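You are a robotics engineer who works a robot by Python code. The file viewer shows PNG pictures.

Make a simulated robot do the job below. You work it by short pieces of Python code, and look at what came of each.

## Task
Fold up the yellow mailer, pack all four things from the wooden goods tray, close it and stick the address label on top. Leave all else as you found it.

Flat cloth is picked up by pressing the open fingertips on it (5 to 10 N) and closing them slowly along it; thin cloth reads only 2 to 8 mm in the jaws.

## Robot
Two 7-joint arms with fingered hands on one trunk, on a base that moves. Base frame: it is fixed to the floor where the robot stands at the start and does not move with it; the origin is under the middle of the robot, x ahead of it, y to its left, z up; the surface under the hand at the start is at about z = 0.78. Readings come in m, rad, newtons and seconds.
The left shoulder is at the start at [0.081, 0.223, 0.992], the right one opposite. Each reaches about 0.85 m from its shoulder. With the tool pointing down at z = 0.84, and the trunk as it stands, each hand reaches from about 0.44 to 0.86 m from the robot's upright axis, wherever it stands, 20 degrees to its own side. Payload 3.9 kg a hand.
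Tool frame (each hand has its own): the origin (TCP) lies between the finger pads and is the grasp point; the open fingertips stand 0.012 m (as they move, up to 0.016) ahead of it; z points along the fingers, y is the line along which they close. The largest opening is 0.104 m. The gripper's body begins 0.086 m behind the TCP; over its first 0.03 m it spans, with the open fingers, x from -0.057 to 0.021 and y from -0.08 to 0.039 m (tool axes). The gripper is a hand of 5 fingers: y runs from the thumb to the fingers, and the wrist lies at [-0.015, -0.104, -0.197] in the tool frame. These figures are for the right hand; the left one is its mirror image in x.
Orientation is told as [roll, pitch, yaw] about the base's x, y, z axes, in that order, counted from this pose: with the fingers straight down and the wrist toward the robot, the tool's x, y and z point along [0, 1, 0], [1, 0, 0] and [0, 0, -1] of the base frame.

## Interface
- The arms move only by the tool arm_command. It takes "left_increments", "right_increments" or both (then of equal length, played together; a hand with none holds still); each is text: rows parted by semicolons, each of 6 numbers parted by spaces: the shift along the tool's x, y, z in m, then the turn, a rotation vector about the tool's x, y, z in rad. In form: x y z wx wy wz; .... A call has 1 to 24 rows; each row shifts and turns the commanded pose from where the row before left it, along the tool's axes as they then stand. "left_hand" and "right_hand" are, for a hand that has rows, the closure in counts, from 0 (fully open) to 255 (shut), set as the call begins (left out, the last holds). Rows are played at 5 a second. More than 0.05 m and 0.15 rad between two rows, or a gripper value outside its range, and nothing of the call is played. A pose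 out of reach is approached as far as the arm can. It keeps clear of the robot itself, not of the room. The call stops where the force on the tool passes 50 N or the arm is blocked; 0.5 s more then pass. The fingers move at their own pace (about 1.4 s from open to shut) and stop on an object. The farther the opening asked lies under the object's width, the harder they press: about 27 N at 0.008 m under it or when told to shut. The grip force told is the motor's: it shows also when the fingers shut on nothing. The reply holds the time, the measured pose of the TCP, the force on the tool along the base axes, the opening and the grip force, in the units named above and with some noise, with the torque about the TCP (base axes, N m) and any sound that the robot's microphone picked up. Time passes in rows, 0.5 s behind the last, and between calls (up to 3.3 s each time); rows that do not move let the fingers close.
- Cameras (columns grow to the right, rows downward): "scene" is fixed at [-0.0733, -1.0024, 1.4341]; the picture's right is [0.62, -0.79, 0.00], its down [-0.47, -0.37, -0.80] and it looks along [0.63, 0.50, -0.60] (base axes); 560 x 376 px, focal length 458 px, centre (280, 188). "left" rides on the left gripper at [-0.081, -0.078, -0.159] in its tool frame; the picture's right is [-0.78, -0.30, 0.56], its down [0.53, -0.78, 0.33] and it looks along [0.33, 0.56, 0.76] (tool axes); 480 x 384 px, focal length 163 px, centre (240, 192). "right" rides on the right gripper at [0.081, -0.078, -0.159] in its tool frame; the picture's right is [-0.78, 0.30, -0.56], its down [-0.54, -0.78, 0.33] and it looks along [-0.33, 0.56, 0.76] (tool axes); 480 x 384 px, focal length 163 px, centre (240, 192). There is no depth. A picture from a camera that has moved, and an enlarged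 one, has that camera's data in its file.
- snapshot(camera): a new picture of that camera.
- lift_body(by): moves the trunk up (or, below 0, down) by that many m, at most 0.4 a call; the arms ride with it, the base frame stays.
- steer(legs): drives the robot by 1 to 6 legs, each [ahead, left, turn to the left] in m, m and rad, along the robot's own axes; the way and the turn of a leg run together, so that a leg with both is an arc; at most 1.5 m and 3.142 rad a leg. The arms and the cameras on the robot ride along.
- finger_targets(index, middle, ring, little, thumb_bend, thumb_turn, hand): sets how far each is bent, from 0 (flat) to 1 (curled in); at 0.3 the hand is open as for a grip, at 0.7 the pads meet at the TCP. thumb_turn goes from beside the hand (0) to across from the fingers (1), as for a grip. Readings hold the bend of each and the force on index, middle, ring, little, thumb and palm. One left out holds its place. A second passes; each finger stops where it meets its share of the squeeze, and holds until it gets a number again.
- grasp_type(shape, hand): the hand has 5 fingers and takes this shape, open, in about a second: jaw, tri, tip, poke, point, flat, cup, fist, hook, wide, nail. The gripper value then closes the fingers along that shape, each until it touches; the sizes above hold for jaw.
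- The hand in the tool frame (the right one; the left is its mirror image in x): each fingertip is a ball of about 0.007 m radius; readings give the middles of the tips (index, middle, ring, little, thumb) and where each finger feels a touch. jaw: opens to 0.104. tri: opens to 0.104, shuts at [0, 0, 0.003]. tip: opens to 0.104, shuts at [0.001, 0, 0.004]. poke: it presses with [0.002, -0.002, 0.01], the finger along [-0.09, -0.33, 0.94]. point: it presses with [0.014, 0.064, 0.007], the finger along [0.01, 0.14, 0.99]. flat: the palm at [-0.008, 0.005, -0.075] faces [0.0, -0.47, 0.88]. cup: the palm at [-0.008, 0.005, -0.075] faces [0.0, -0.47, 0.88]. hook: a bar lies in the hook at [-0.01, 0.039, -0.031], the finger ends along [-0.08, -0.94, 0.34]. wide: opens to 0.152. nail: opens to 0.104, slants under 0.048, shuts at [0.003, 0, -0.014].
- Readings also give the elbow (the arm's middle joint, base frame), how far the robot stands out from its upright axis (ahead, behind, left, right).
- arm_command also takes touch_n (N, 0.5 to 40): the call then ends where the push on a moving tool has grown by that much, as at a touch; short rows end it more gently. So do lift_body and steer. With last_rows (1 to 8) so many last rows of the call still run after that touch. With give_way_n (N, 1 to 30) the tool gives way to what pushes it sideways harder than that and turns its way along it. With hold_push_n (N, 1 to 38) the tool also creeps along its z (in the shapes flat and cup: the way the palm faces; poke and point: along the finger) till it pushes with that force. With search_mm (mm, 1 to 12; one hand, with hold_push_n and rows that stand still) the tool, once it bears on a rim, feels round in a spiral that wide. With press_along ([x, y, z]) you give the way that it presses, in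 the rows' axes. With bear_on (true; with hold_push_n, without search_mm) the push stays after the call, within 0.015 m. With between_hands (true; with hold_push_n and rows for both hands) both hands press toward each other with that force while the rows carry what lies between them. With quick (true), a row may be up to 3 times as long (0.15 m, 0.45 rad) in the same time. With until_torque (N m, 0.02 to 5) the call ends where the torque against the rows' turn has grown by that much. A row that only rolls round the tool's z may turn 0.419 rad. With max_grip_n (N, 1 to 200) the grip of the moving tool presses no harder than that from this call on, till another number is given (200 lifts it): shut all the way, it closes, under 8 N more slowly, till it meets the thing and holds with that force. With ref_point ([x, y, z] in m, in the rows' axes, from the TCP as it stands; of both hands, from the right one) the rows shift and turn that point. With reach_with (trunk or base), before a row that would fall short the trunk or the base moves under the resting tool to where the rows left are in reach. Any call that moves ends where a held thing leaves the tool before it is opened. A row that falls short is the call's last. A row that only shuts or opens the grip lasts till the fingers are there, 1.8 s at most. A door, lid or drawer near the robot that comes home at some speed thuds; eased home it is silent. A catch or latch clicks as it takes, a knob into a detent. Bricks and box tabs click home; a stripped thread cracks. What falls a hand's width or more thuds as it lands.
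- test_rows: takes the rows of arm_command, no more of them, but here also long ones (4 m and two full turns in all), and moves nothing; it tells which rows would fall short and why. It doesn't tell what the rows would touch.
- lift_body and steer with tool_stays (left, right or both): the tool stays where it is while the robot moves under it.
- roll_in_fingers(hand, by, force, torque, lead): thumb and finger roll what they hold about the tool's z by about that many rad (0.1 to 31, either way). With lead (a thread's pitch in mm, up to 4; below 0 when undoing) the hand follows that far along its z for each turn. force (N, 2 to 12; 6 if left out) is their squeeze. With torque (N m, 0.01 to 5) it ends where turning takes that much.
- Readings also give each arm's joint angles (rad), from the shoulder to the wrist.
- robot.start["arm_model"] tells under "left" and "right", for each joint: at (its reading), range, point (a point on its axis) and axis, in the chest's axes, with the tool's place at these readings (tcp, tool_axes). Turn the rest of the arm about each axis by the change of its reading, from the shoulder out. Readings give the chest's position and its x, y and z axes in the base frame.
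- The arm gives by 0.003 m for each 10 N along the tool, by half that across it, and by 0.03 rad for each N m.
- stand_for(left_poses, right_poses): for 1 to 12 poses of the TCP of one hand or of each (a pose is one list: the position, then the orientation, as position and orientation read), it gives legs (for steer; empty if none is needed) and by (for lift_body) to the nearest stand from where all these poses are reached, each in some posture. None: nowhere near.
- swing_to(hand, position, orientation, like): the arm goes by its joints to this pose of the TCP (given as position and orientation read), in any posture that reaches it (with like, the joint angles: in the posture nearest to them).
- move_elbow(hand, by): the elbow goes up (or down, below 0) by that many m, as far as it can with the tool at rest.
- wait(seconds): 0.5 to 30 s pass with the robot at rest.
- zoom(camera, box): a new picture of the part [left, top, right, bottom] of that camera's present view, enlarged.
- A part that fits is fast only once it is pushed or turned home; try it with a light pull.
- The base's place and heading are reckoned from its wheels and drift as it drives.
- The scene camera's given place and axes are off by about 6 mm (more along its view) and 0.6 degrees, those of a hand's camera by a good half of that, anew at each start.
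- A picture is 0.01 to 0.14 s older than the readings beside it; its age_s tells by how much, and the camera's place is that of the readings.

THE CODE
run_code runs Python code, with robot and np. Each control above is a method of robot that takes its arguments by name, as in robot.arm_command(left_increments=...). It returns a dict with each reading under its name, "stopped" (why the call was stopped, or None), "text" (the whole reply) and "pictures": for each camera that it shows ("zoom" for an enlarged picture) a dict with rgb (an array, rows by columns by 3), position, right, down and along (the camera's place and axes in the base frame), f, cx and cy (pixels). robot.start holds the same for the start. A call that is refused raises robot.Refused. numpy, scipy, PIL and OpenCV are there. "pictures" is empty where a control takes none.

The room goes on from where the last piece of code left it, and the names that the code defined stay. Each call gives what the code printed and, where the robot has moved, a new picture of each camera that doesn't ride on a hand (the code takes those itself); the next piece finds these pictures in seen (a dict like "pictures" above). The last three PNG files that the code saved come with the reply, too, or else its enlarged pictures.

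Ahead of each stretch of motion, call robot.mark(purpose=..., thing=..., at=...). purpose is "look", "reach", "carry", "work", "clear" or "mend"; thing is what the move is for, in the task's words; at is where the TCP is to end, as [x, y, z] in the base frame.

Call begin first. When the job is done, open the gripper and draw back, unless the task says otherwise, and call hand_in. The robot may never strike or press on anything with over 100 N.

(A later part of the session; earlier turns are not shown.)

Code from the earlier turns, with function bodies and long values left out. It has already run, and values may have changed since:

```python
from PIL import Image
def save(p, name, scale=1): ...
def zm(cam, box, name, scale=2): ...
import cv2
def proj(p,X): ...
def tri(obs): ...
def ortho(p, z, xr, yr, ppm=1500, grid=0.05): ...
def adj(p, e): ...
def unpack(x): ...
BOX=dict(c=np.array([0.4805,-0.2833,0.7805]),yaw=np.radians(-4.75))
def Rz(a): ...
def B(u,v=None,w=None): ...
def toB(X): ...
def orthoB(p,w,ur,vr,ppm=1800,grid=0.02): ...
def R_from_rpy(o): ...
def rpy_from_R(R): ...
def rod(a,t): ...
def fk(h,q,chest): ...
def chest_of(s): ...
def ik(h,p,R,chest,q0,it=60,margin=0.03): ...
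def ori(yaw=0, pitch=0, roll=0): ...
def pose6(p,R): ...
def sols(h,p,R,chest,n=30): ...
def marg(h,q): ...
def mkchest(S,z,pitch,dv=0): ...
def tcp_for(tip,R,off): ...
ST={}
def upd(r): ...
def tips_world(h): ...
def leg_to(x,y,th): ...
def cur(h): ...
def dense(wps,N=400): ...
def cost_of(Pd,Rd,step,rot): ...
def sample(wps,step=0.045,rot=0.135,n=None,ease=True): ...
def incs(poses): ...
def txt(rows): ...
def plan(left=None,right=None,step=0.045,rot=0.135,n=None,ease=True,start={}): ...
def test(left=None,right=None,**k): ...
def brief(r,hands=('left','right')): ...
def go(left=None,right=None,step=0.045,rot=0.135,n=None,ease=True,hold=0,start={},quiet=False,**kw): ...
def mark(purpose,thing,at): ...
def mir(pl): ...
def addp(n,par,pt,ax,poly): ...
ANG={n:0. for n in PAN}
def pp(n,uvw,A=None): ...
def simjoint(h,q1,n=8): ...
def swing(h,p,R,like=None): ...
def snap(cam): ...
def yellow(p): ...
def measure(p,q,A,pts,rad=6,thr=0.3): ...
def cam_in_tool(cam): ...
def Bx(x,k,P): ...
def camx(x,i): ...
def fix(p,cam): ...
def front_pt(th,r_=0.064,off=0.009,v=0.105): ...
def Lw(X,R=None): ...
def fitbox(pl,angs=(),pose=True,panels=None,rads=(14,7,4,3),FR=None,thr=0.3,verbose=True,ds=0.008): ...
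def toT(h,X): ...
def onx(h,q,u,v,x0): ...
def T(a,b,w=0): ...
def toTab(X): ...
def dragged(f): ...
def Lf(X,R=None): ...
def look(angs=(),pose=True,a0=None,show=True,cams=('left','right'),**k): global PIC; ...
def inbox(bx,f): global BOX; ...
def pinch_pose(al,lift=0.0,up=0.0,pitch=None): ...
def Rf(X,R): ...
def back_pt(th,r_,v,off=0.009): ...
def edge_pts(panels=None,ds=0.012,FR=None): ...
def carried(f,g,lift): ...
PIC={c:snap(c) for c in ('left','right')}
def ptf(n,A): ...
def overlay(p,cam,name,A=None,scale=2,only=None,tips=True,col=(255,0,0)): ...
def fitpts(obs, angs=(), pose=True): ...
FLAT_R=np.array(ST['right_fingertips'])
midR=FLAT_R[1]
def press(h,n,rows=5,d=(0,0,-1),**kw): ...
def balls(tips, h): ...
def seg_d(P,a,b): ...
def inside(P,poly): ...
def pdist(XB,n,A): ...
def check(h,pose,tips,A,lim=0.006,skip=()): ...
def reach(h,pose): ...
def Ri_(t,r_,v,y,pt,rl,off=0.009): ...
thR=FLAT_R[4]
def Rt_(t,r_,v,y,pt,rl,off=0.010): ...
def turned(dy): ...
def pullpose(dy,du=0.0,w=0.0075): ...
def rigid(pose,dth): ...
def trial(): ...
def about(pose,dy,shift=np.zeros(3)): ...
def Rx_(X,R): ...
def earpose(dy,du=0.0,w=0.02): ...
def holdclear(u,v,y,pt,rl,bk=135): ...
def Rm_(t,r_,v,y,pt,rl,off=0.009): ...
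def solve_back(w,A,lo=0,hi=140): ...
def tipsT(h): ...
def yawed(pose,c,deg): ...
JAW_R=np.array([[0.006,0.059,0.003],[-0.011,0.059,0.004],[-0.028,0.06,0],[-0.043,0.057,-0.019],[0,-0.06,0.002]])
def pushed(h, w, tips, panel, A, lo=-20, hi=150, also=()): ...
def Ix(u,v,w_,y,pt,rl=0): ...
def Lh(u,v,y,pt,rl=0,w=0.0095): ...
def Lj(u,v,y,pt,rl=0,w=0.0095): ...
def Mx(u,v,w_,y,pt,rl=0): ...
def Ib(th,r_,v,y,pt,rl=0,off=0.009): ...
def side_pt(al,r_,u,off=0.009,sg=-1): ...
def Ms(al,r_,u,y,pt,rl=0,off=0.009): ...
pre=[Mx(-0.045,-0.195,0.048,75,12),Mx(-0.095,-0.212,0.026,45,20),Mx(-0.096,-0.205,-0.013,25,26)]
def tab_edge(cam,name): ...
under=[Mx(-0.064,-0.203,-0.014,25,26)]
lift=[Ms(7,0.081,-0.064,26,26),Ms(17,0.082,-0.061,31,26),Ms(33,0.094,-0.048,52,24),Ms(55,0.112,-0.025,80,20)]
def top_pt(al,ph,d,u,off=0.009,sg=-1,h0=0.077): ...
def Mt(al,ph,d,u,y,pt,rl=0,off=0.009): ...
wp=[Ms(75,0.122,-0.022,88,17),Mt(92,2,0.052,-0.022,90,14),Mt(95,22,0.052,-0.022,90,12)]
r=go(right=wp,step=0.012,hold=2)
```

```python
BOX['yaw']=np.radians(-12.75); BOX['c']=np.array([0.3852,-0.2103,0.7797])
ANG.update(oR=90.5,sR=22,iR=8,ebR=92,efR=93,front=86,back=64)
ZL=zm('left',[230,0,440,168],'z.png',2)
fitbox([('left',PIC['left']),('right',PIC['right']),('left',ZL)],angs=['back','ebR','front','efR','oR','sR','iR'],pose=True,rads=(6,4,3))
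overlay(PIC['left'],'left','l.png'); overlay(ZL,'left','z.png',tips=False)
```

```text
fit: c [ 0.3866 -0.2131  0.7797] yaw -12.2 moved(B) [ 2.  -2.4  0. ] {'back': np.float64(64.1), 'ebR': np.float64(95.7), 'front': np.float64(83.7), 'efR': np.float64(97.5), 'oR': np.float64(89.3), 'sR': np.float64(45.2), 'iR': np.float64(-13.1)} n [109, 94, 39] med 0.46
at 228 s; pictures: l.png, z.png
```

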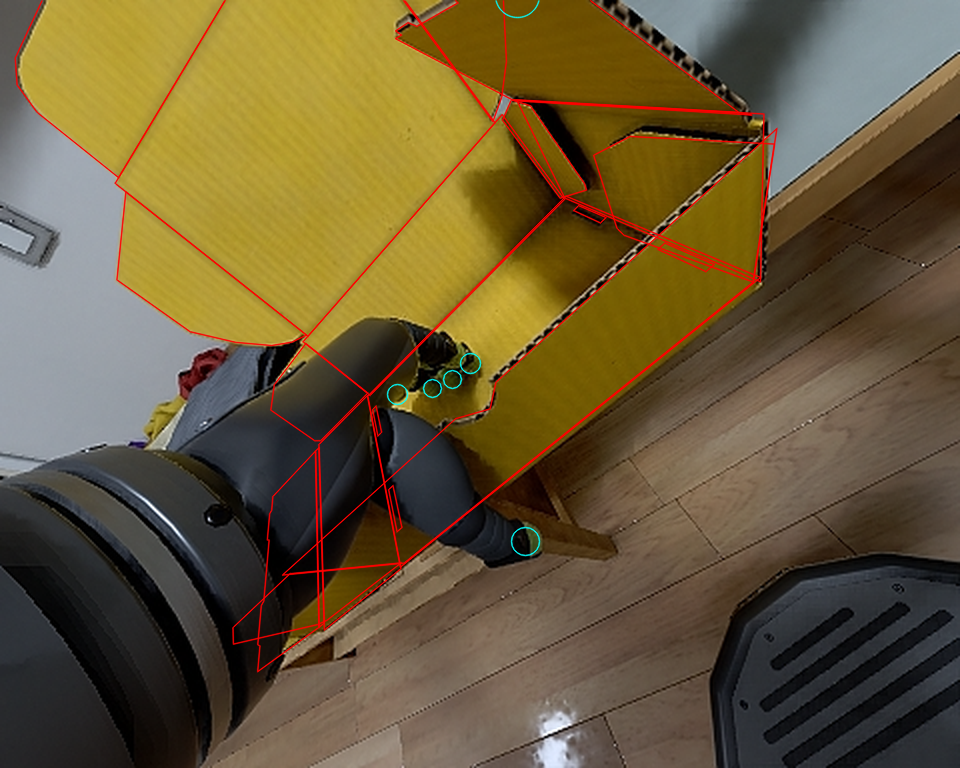

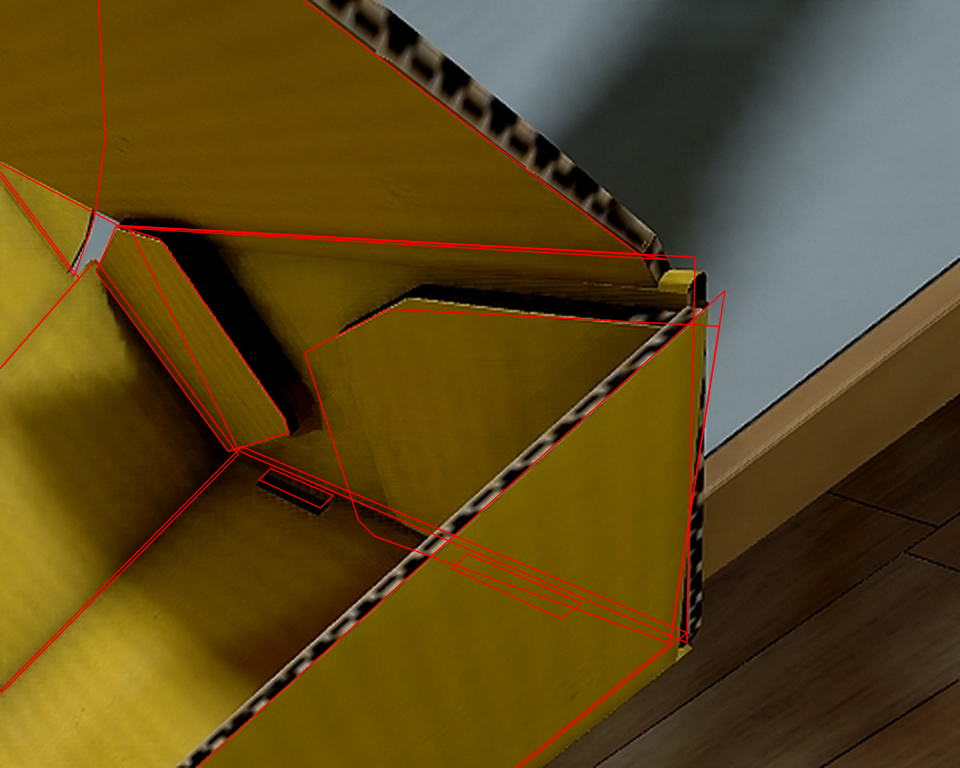

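```python
BOX['yaw']=np.radians(-12.65); BOX['c']=np.array([0.3853,-0.2108,0.7797])
ANG.update(oR=90,sR=15,iR=15,ebR=94,efR=92,front=86.5,back=64,lid=1,dR=33)
ease=[Mt(88,14,0.048,-0.015,90,14),Mt(68,14,0.040,0.0,90,17),Mt(48,14,0.030,0.025,90,20),Mx(0.085,-0.222,0.068,90,20)]
hook=[Mx(0.160,-0.195,0.058,88,19),Rt_(57,0.072,-0.135,88,19,-5,0.011),Rt_(60,0.072,-0.100,88,19,-5,0.011),Rt_(80,0.070,-0.098,90,20,-3)]
Ar=dict(ANG,oR=48,sR=7,iR=7,ebR=70,efR=80)
for w in sample(ease[2:]+hook,0.02,0.15,None,False)[0]:
    print(np.round(toB(w[0]+w[1]@midR)*1000),np.round(toB(w[0]+w[1]@thR)*1000),pushed('right',w,FLAT_R,'back',Ar,hi=95,lo=55,also=('lid','dR')),check('right',w,FLAT_R,Ar,lim=0.008,skip=('back','lid','dR')),round(reach('right',w),3))
test(right=ease+hook,step=0.03)
```

```text
[  25. -193.   80.] [ -27. -250.   88.] None ['iR:mid1.0 +0out@(25,-226)'] 0.487
[  40. -205.   77.] [ -12. -262.   85.] None [] 0.506
[  56. -216.   73.] [   4. -273.   81.] None [] 0.524
[  73. -222.   70.] [  22. -279.   78.] None [] 0.543
[  92. -220.   67.] [  41. -277.   75.] None [] 0.559
[ 112. -215.   64.] [  59. -271.   72.] None [] 0.573
[ 131. -208.   62.] [  78. -263.   70.] None [] 0.585
[ 150. -200.   59.] [  96. -255.   68.] None [] 0.597
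[ 166. -189.   57.] [ 112. -244.   66.] None [] 0.607
[ 174. -172.   55.] [ 120. -227.   63.] None [] 0.608
[ 178. -154.   54.] [ 124. -208.   61.] None [] 0.607
[ 181. -135.   53.] [ 126. -189.   59.] None [] 0.603
[ 182. -115.   52.] [ 127. -170.   57.] None [] 0.6
[182. -96.  51.] [ 128. -150.   56.] None [] 0.597
[182. -76.  51.] [ 127. -131.   55.] None [] 0.594
[180. -57.  52.] [ 126. -112.   56.] (np.float64(58.0), 'th1.0', 'back', array([ 151., -112.])) [] 0.591
[173. -42.  56.] [119. -97.  61.] (np.float64(64.0), 'th1.0', 'back', array([150., -97.])) ['ebR:th0.8 +2out@(156,-106)'] 0.584
[153. -41.  63.] [101. -98.  68.] (np.float64(80.0), 'th1.0', 'back', array([149., -98.])) ['ebR:th0.8 -5out@(155,-124)'] 0.574
17 rows: every row is in reach
right fingertips at the last pose, as now bent (base frame): [[0.499, -0.29, 0.839], [0.524, -0.284, 0.839], [0.542, -0.298, 0.842], [0.559, -0.327, 0.847], [0.462, -0.327, 0.846]]
at 230 s; pictures: scene
```

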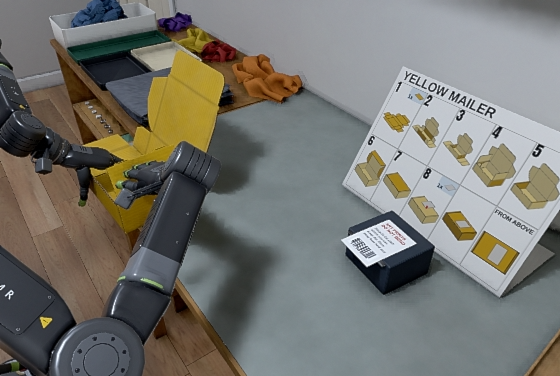

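```python
mark('mend','back wall',hook[-1][0])
r=go(right=ease,step=0.022,quiet=True)
r=go(right=hook[:3],step=0.035,quiet=True)
r=go(right=[Rt_(72,0.071,-0.098,90,20,-3),Rt_(85,0.070,-0.098,90,20,-3)],step=0.012,quiet=True); print(r['right_finger forces'])
r=go(right=[Rt_(76,0.070,-0.100,90,20,-3),Rt_(69,0.071,-0.112,90,20,-3)],step=0.007,quiet=True)
Rj=ori(90,24,0); pj=B(-0.028,-0.335,0.085)
back_out=[Rt_(66,0.071,-0.16,90,20,-3),Mx(0.155,-0.205,0.068,90,21),Mx(0.08,-0.235,0.085,90,22),(pj,Rj)]
mark('reach','right inner wall',pj)
r=go(right=back_out,step=0.045)
look(angs=('back','ebR','front','efR','oR','iR'),pose=True,a0=dict(oR=48,sR=7,iR=7,back=74,ebR=72,efR=82))
save(snap('scene'),'s.png',2)
print(toB(tips_world('right')))
```

```text
[0.1, 0.0, 0.1, 0.1, 1.5, 0.0]
  > left_touch: [-, [0.0094, 0.0624, 0.0114], -, -, [-0.0079, -0.0228, -0.0701]]
  > right joints allow a turn about the tool's z of: [1.222, -2.094]
L tcpB [-53.7  28.5   7.1] ypr [-9.8  6.2  0.2] F_B [-1.5  0.8 20.7] w 0.0907 ff [0.0, 20.3, 0.0, 0.0, 1.9, 0.0] q [ 1.33  0.55 -1.93  2.18  0.27 -1.31  1.67]
R tcpB [ -30.9 -337.3   84.2] ypr [90.2 24.2  0. ] F_B [-0.   0.2  0.3] w 0.0958 ff [0.0, 0.1, 0.0, 0.0, 0.0, 0.0] q [ 0.13  1.07 -0.06  1.64  2.13 -1.43 -1.42]
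fit: c [ 0.3835 -0.2088  0.7797] yaw -12.78 moved(B) [-2.2  1.6  0. ] {'back': np.float64(73.1), 'ebR': np.float64(72.3), 'front': np.float64(85.9), 'efR': np.float64(83.6), 'oR': np.float64(96.4), 'iR': np.float64(27.1)} n [91, 86] med 0.4
[[-0.0417 -0.2608  0.1458]
 [-0.0189 -0.2503  0.1454]
 [ 0.0034 -0.2593  0.1466]
 [ 0.0268 -0.2845  0.1486]
 [-0.068  -0.3074  0.1496]]
at 245 s; pictures: scene, l.png, r.png, s.png
```

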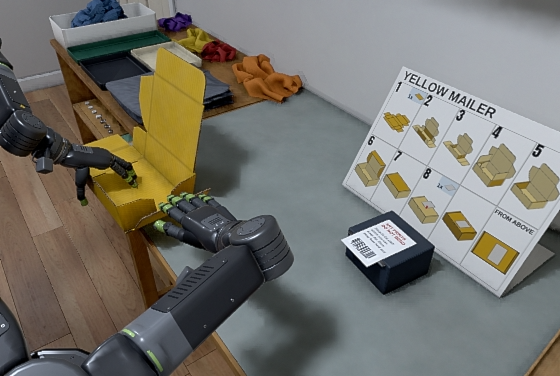

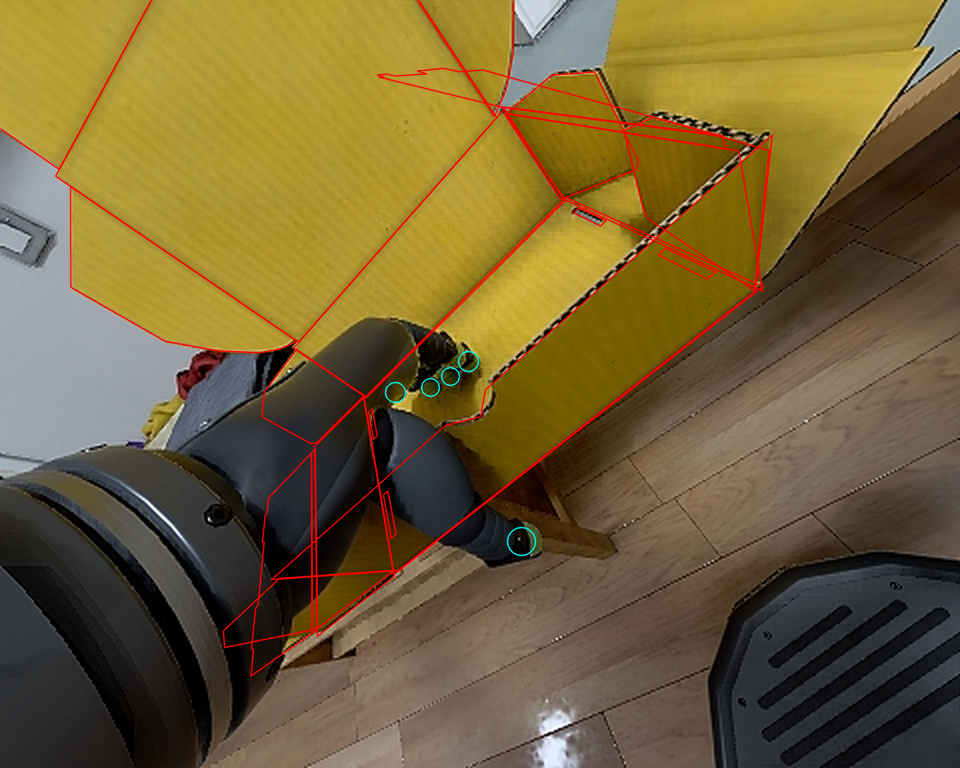

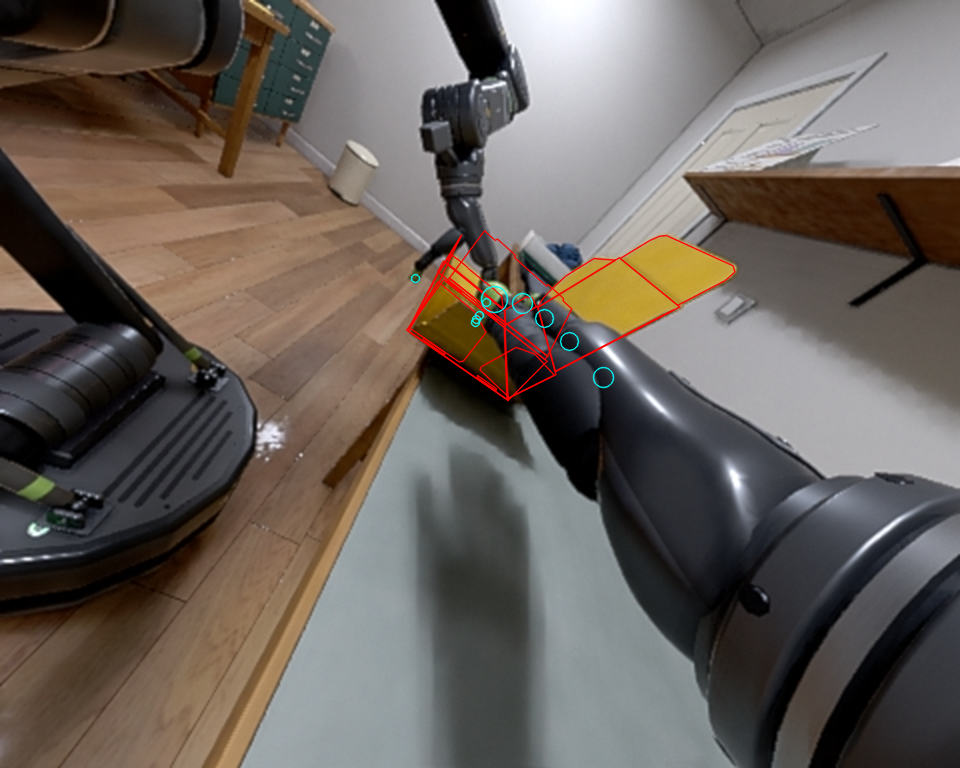

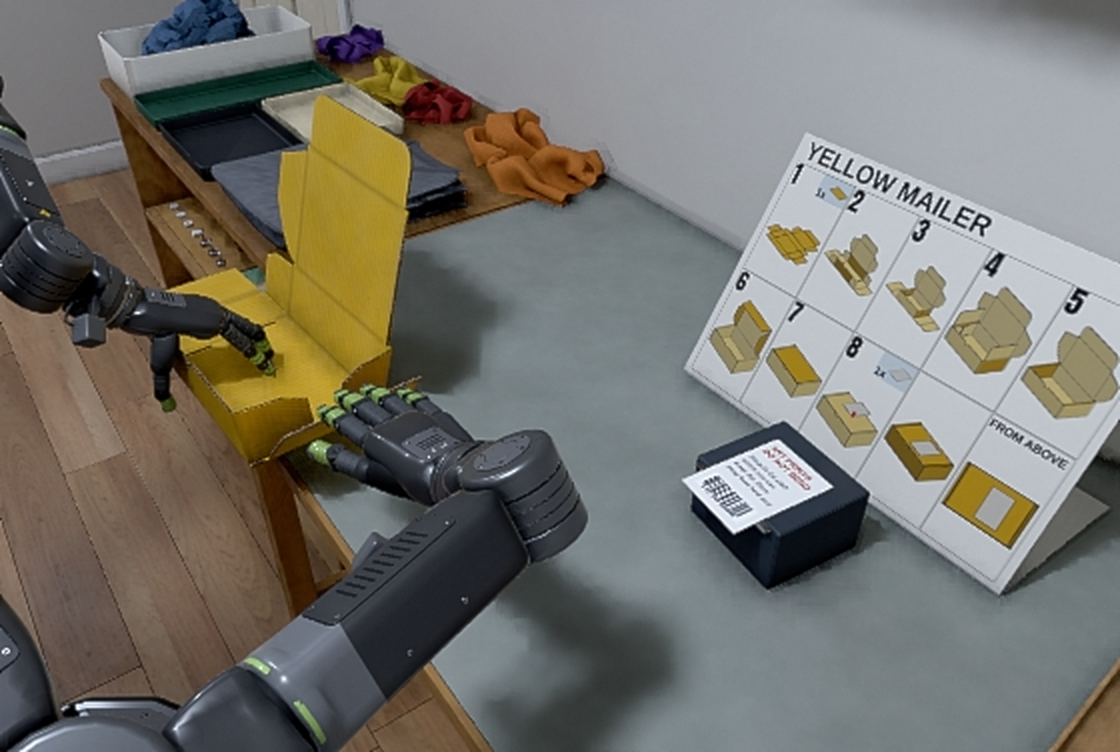

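```python
r=upd(robot.grasp_type(shape='jaw',hand='right'))
BOX['yaw']=np.radians(-12.75); BOX['c']=np.array([0.3845,-0.2097,0.7797])
look(angs=('oR','iR'),pose=False,a0=dict(oR=46,sR=7,iR=7),rads=(6,4,3))
def jawtips(W,h='right'):
    f=1-W/0.104; shut=np.array([[0.006,0.007,0.004],[-0.011,0.007,0.004],[-0.027,0.008,0],[-0.042,0.01,-0.012],[0,-0.008,0.003]])
    t=JAW_R*(1-f)+shut*f; t[:,2]+=0.0045*np.sin(np.pi*f); return t*([1,1,1] if h=='right' else [-1,1,1])
def Jt(al,ph,d,u,pt,W,off=0.009,h='right'):
    sg=-1 if h=='right' else 1
    R=ori(-90*sg,pt,0); return (tcp_for(top_pt(al,ph,d,u,off,sg=sg),R,jawtips(W,h)[1]),R)
W=0.048; UU=-0.020
roll=[(44,14,0.045,24),(66,14,0.048,23),(90,16,0.052,22),(90,45,0.052,21),(90,70,0.052,20),(90,92,0.052,19),(90,110,0.053,14),(90,128,0.060,8)]
for al,ph,d,pt in roll:
    w=Jt(al,ph,d,UU,pt,W); A=dict(ANG,oR=al,sR=ph/2,iR=ph/2,back=73 if ph<60 else 84,efR=90,ebR=90)
    print((al,ph),np.round(toB(w[0]+jawtips(W)@w[1].T)[[1,4]]*1000).tolist(),check('right',w,jawtips(W),A,lim=0.005),round(reach('right',w),2))
test(right=[Jt(al,ph,d,UU,pt,W) for al,ph,d,pt in roll],step=0.02)
```

```text
fit: c [ 0.3845 -0.2097  0.7797] yaw -12.75 moved(B) [0. 0. 0.] {'oR': np.float64(40.3), 'iR': np.float64(34.6)} n [87, 112] med 0.75
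(44, 14) [[-20.0, -206.0, 88.0], [-31.0, -265.0, 64.0]] ['iR:idx0.8 -8out@(-38,-258)'] 0.42
(66, 14) [[-20.0, -168.0, 117.0], [-31.0, -227.0, 94.0]] ['iR:mid0.8 -6out@(-20,-264)'] 0.39
(90, 16) [[-20.0, -114.0, 130.0], [-31.0, -173.0, 108.0]] ['iR:mid1.0 +0out@(-20,-248)'] 0.38
(90, 45) [[-20.0, -89.0, 121.0], [-31.0, -148.0, 100.0]] ['iR:mid1.0 -0out@(-20,-248)'] 0.38
(90, 70) [[-20.0, -74.0, 104.0], [-31.0, -133.0, 84.0]] ['iR:mid1.0 -0out@(-20,-248)'] 0.38
(90, 92) [[-20.0, -67.0, 85.0], [-31.0, -127.0, 66.0]] ['efR:th1.0 +1out@(-140,-169)', 'oR:th1.0 -2out@(-31,-184)', 'sR:th0.9 +2out@(-31,-188)', 'iR:mid1.0 -1out@(-20,-248)'] 0.39
(90, 110) [[-20.0, -67.0, 68.0], [-31.0, -128.0, 55.0]] ['efR:th1.0 +2out@(-129,-168)', 'oR:th1.0 -1out@(-31,-173)', 'sR:th0.8 +1out@(-32,-185)', 'iR:mid1.0 -2out@(-20,-249)'] 0.39
(90, 128) [[-20.0, -67.0, 48.0], [-31.0, -129.0, 41.0]] ['efR:th0.8 +3out@(-139,-168)', 'oR:th0.8 -0out@(-32,-183)', 'sR:th0.6 +3out@(-32,-185)', 'iR:mid1.0 -3out@(-20,-256)'] 0.39
17 rows: every row is in reach
right fingertips at the last pose, as now bent (base frame): [[0.345, -0.24, 0.838], [0.362, -0.243, 0.837], [0.377, -0.248, 0.84], [0.392, -0.255, 0.859], [0.324, -0.355, 0.822]]
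at 251 s; pictures: scene, l.png, r.png
```

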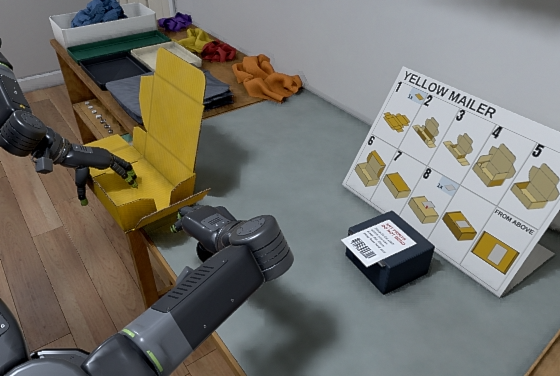

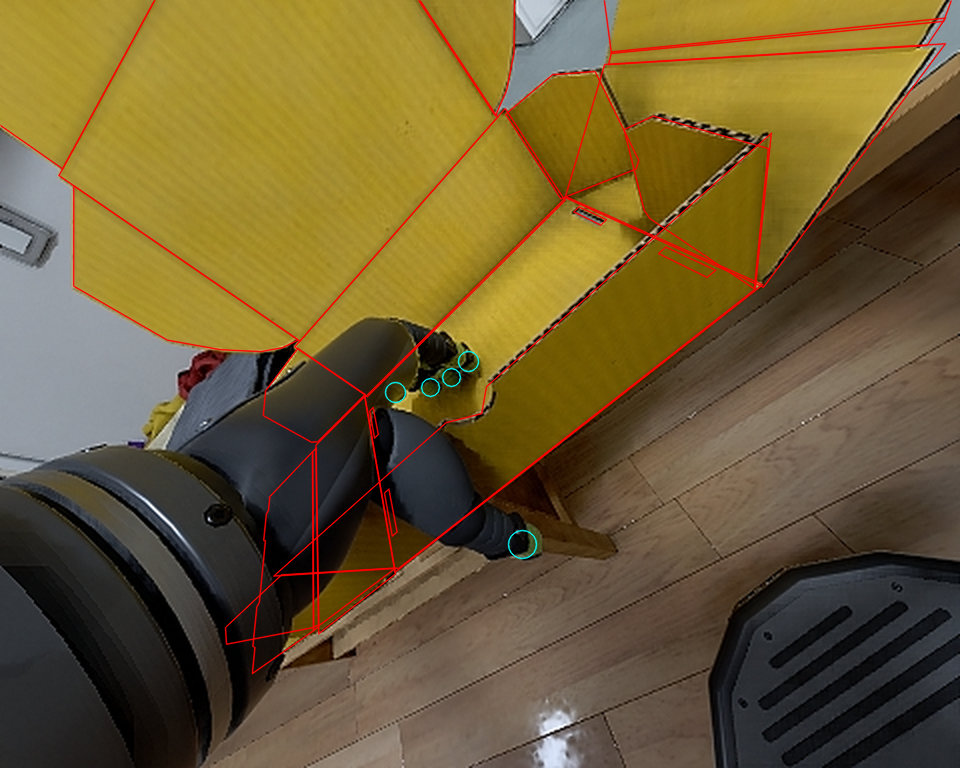

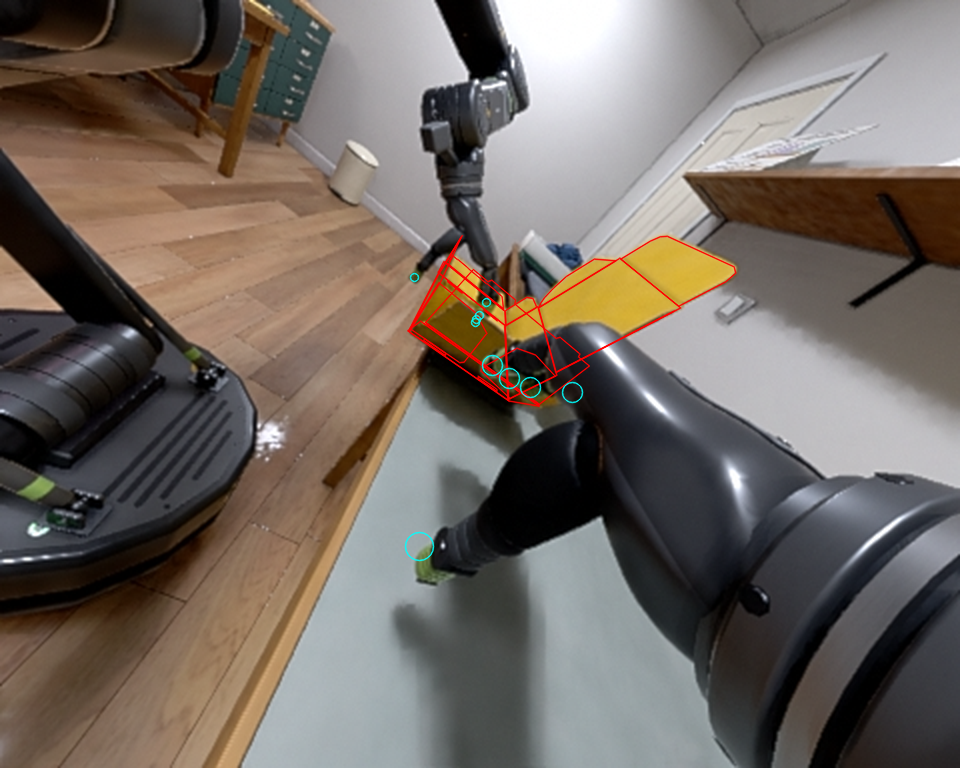

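```python
ANG.update(oR=42,sR=7,iR=7)
wp=[Jt(40,14,0.045,UU,24,W,off=0.020),Jt(54,14,0.046,UU,24,W,off=0.016),Jt(70,14,0.048,UU,23,W,off=0.012),Jt(90,16,0.052,UU,22,W),Jt(90,40,0.052,UU,21,W)]
mark('work','right inner wall',wp[-1][0])
r=go(right=wp,step=0.016,right_hand=137,hold=2)
print(np.round(tipsT('right'),4),ST['right_bend'],np.round(jawtips(W),4))
look(angs=('back','ebR','front','efR','oR','iR'),pose=False,a0=dict(oR=90,sR=20,iR=20,ebR=94,efR=92),rads=(6,4,3))
ZL=zm('left',[220,0,420,160],'z.png',2)
print(toB(tips_world('right')))
```

```text
> left_mean force: [-0.74, 1.19, 21.74]
  > left_touch: [-, [0.0092, 0.0621, 0.0109], -, -, [-0.0086, -0.0226, -0.0703]]
  > right_mean force: [-1.0, -2.41, 0.63]
  > right_touch: [[0.0098, 0.0318, 0.0115], [-0.0104, 0.0365, 0.0086], -, -, -]
  > right joints allow a turn about the tool's z of: [1.92, -2.793]
L tcpB [-52.4  27.8   7.3] ypr [-9.7  6.3  0.1] F_B [ 0.2  2.1 22. ] w 0.0908 ff [0.0, 21.2, 0.0, 0.1, 1.1, 0.0] q [ 1.33  0.55 -1.93  2.18  0.26 -1.31  1.67]
R tcpB [ -24.1 -124.7  120.6] ypr [89.6 21.3 -0.2] F_B [-1.  -2.   0.6] w 0.0475 ff [1.5, 1.2, 0.0, 0.1, 0.0, 0.1] q [ 0.54  0.78 -0.48  1.98  1.66 -1.19 -0.78]
[[ 0.0063  0.0302  0.0048]
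 [-0.0111  0.0313  0.0036]
 [-0.0268  0.0325  0.    ]
 [-0.0433  0.0324 -0.0116]
 [-0.0001 -0.0318  0.0026]] [0.52, 0.51, 0.52, 0.52, 0.52, 1.0] [[ 0.006   0.031   0.008 ]
 [-0.011   0.031   0.0085]
 [-0.0275  0.032   0.0045]
 [-0.0425  0.0317 -0.0108]
 [ 0.     -0.032   0.007 ]]
fit: c [ 0.3845 -0.2097  0.7797] yaw -12.75 moved(B) [0. 0. 0.] {'back': np.float64(66.2), 'ebR': np.float64(94.8), 'front': np.float64(84.9), 'efR': np.float64(89.3), 'oR': np.float64(89.5), 'iR': np.float64(18.0)} n [98, 65] med 0.43
[[-0.0302 -0.0948  0.1271]
 [-0.0128 -0.0943  0.1287]
 [ 0.0029 -0.0946  0.1325]
 [ 0.0193 -0.099   0.1433]
 [-0.0241 -0.1534  0.1066]]
at 258 s; pictures: scene, l.png, r.png, z.png
```

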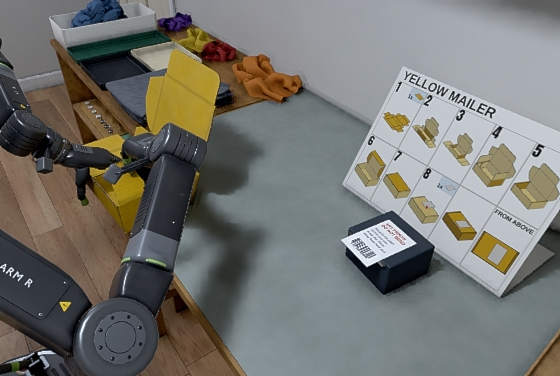

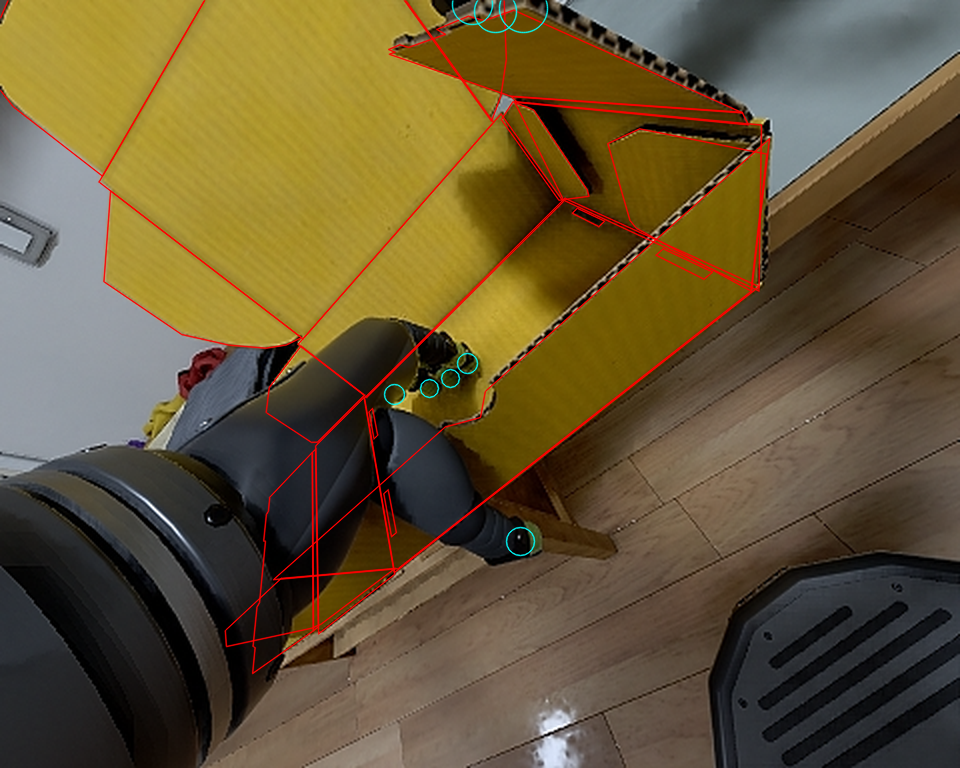

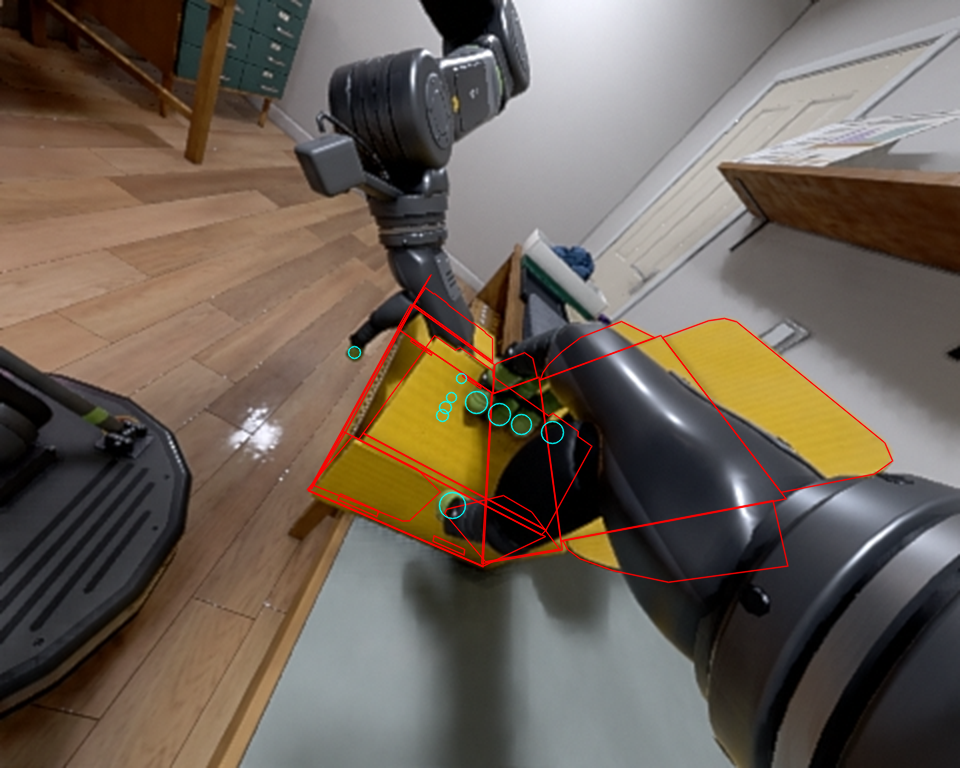

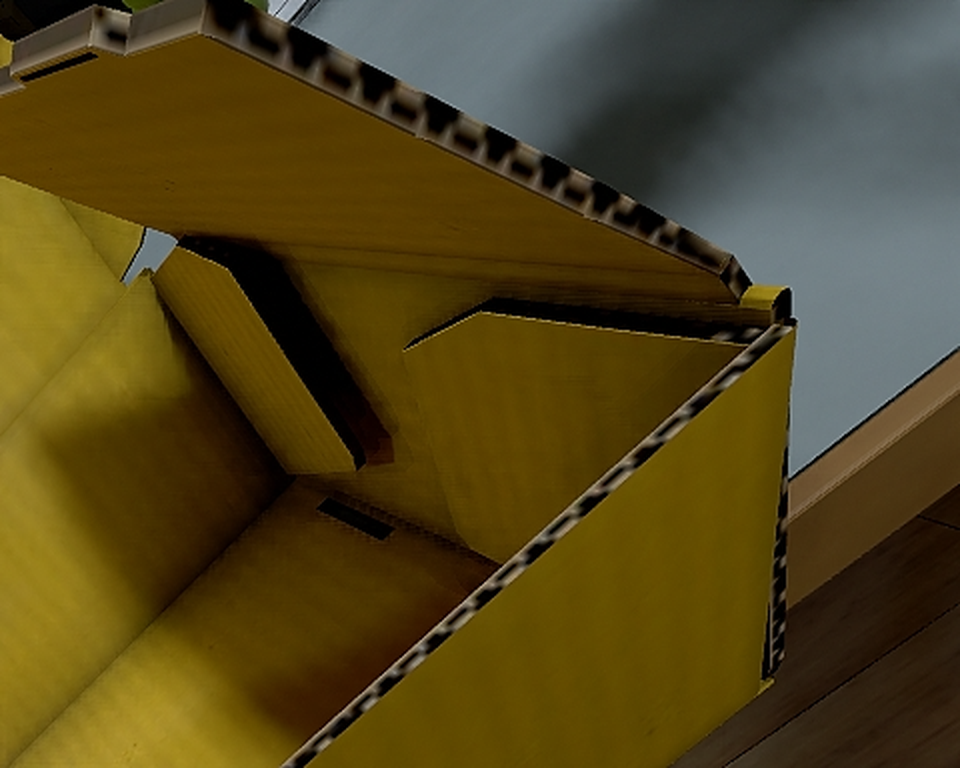

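```python
def jawtips(W,h='right'):
    f=1-W/0.104; shut=np.array([[0.006,0.007,0.004],[-0.011,0.007,0.004],[-0.027,0.008,0],[-0.042,0.01,-0.012],[0,-0.008,0.003]])
    t=JAW_R*(1-f)+shut*f; return t*([1,1,1] if h=='right' else [-1,1,1])
UU=-0.010
wp=[Jt(90,56,0.052,-0.012,21,W,off=0.010),Jt(90,74,0.052,UU,20,W,off=0.010)]
mark('work','right inner wall',wp[-1][0])
r=go(right=wp,step=0.006,hold=2,touch_n=3.5)
look(angs=('back','ebR','front','efR','oR','iR'),pose=False,a0=dict(oR=90,sR=36,iR=36,ebR=105,efR=90),rads=(6,4,3))
ZL=zm('left',[190,0,410,176],'z.png',2)
print(toB(tips_world('right')))
```

```text
STOPPED: stopped in row 8 (right hand): the force on the tool changed by as much as was asked; the commanded pose now lies on the row's line, as far along as the tool got
  > left_touch: [-, [0.0089, 0.0625, 0.0104], -, -, [-0.0077, -0.0226, -0.07]]
  > right_touch: [[0.0103, 0.0355, 0.012], -, -, -, -]
  > right joints allow a turn about the tool's z of: [1.92, -2.793]
  > stopped in row 8 (right hand): the force on the tool changed by as much as was asked; the commanded pose now lies on the row's line, as far along as the tool got
L tcpB [-52.4  27.7   7.2] ypr [-9.8  6.3  0.1] F_B [-1.  -0.2 21.2] w 0.0912 ff [0.1, 20.2, 0.0, 0.1, 1.5, 0.1] q [ 1.33  0.55 -1.93  2.18  0.26 -1.31  1.67]
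R tcpB [ -23.7 -103.8   99.5] ypr [90.3 20.2 -0.1] F_B [-0.  -0.7  2.4] w 0.0487 ff [2.3, 0.0, 0.0, 0.0, 0.0, 0.0] q [ 0.56  0.72 -0.54  1.94  1.6  -1.18 -0.78]
fit: c [ 0.3845 -0.2097  0.7797] yaw -12.75 moved(B) [0. 0. 0.] {'back': np.float64(69.6), 'ebR': np.float64(108.4), 'front': np.float64(84.9), 'efR': np.float64(96.5), 'oR': np.float64(88.4), 'iR': np.float64(34.7)} n [82, 69] med 0.61
[[-0.0293 -0.0712  0.1061]
 [-0.0121 -0.0723  0.1065]
 [ 0.0029 -0.0731  0.1108]
 [ 0.0194 -0.0771  0.1217]
 [-0.0234 -0.1327  0.0861]]
at 263 s; pictures: scene, l.png, r.png, z.png
```

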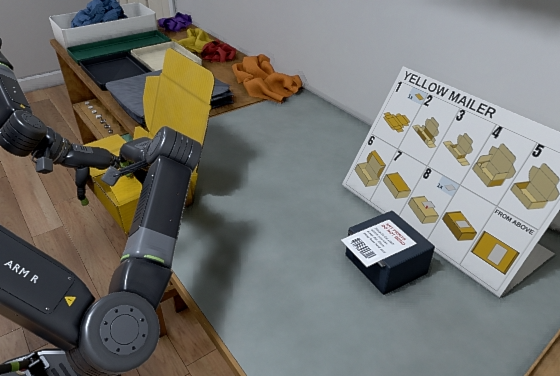

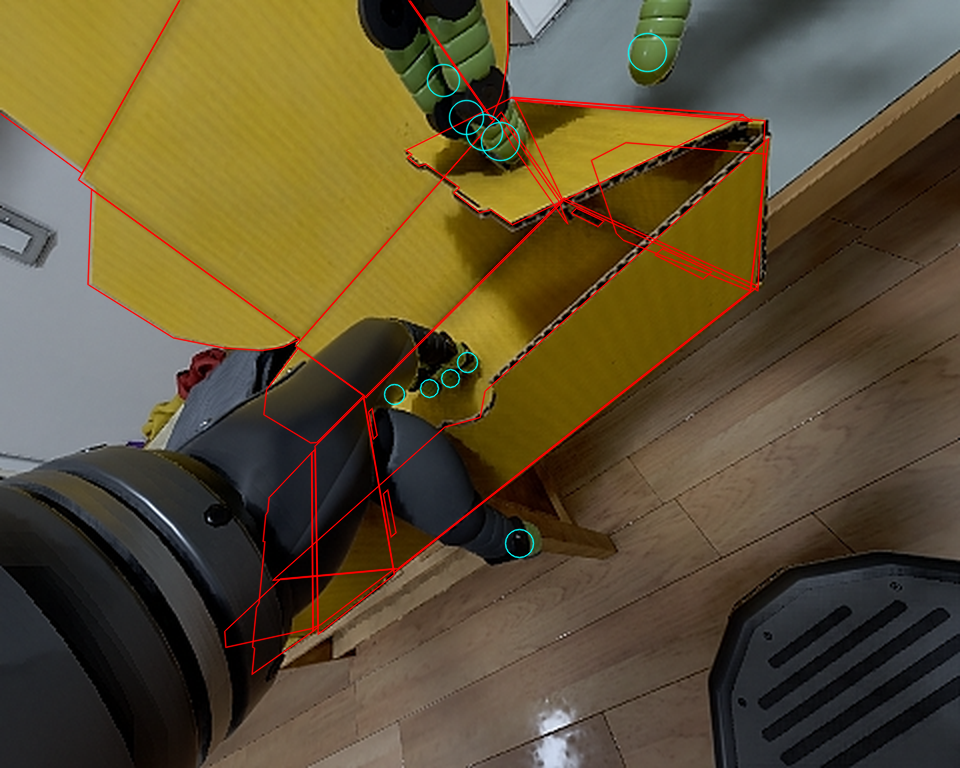

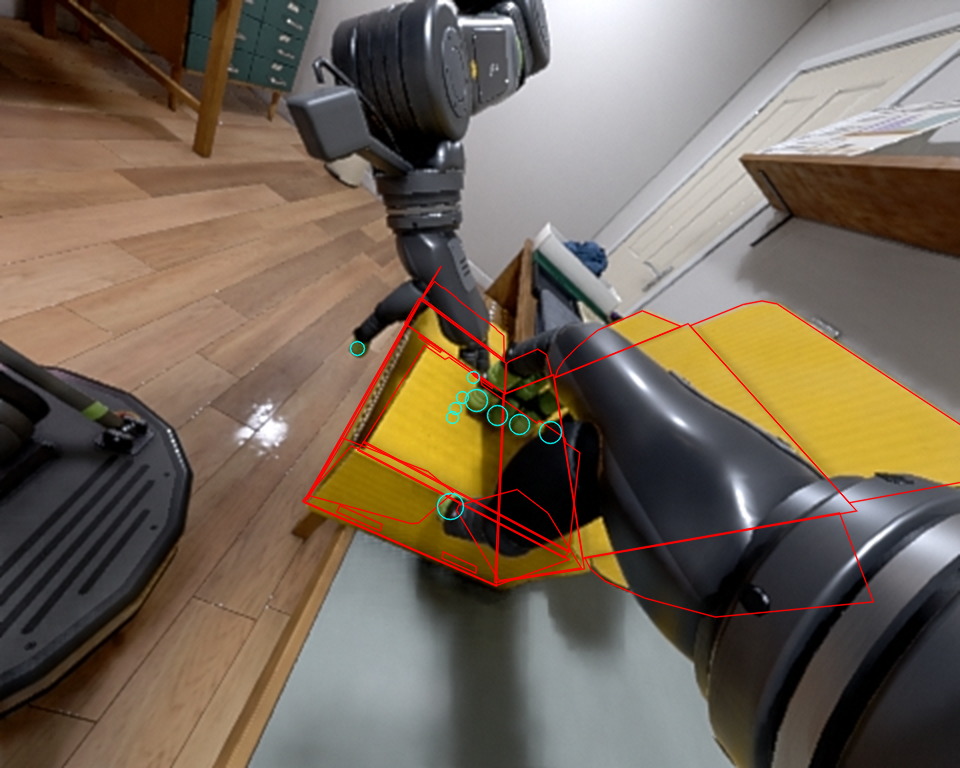

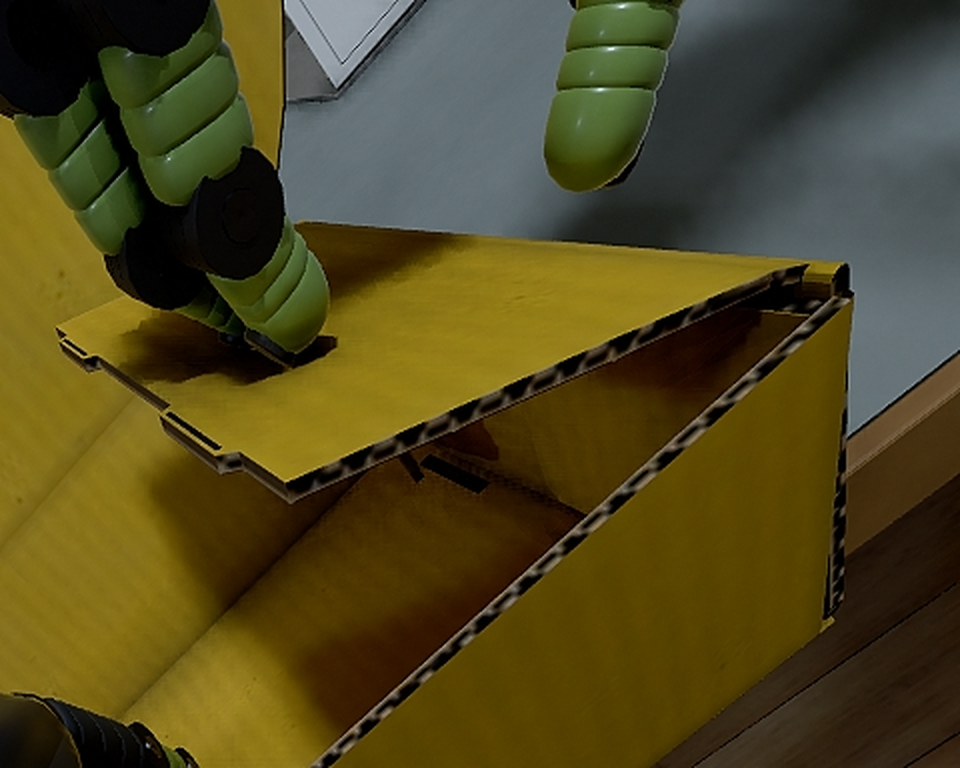

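```python
wp=[Jt(90,88,0.051,UU,20,W,off=0.010)]
mark('work','right inner wall',wp[-1][0])
r=go(right=wp,step=0.004,hold=2,touch_n=5,ease=False)
look(angs=('back','ebR','front','oR','iR'),pose=False,a0=dict(oR=89,sR=42,iR=42,ebR=108,efR=90,back=73),rads=(8,4,3))
ZL=zm('left',[190,20,410,196],'z.png',2)
print(toB(tips_world('right')))
```

```text
STOPPED: stopped in row 4 (right hand): the force on the tool changed by as much as was asked; the commanded pose now lies on the row's line, as far along as the tool got
  > left_touch: [-, [0.0091, 0.0618, 0.0103], -, -, [-0.0081, -0.0218, -0.0696]]
  > right_touch: [-, [-0.009, 0.0296, 0.0129], -, -, -]
  > right joints allow a turn about the tool's z of: [1.92, -2.793]
  > stopped in row 4 (right hand): the force on the tool changed by as much as was asked; the commanded pose now lies on the row's line, as far along as the tool got
L tcpB [-52.6  27.7   7. ] ypr [-9.8  6.2  0.1] F_B [ 0.1 -0.2 20.8] w 0.0922 ff [0.1, 19.8, 0.1, 0.0, 2.0, 0.0] q [ 1.33  0.55 -1.93  2.18  0.27 -1.31  1.67]
R tcpB [ -22.7 -101.7   95.3] ypr [90.3 20.3  0.2] F_B [-0.3 -0.8  2. ] w 0.0482 ff [0.1, 2.5, 0.1, 0.0, 0.0, 0.0] q [ 0.55  0.71 -0.55  1.94  1.59 -1.18 -0.79]
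fit: c [ 0.3845 -0.2097  0.7797] yaw -12.75 moved(B) [0. 0. 0.] {'back': np.float64(71.1), 'ebR': np.float64(108.3), 'front': np.float64(86.4), 'oR': np.float64(84.8), 'iR': np.float64(50.1)} n [76, 77] med 0.48
[[-0.0281 -0.0717  0.1036]
 [-0.0119 -0.072   0.1023]
 [ 0.0039 -0.0711  0.1065]
 [ 0.0205 -0.0751  0.1173]
 [-0.0225 -0.1306  0.0818]]
at 268 s; pictures: scene, l.png, r.png, z.png
```

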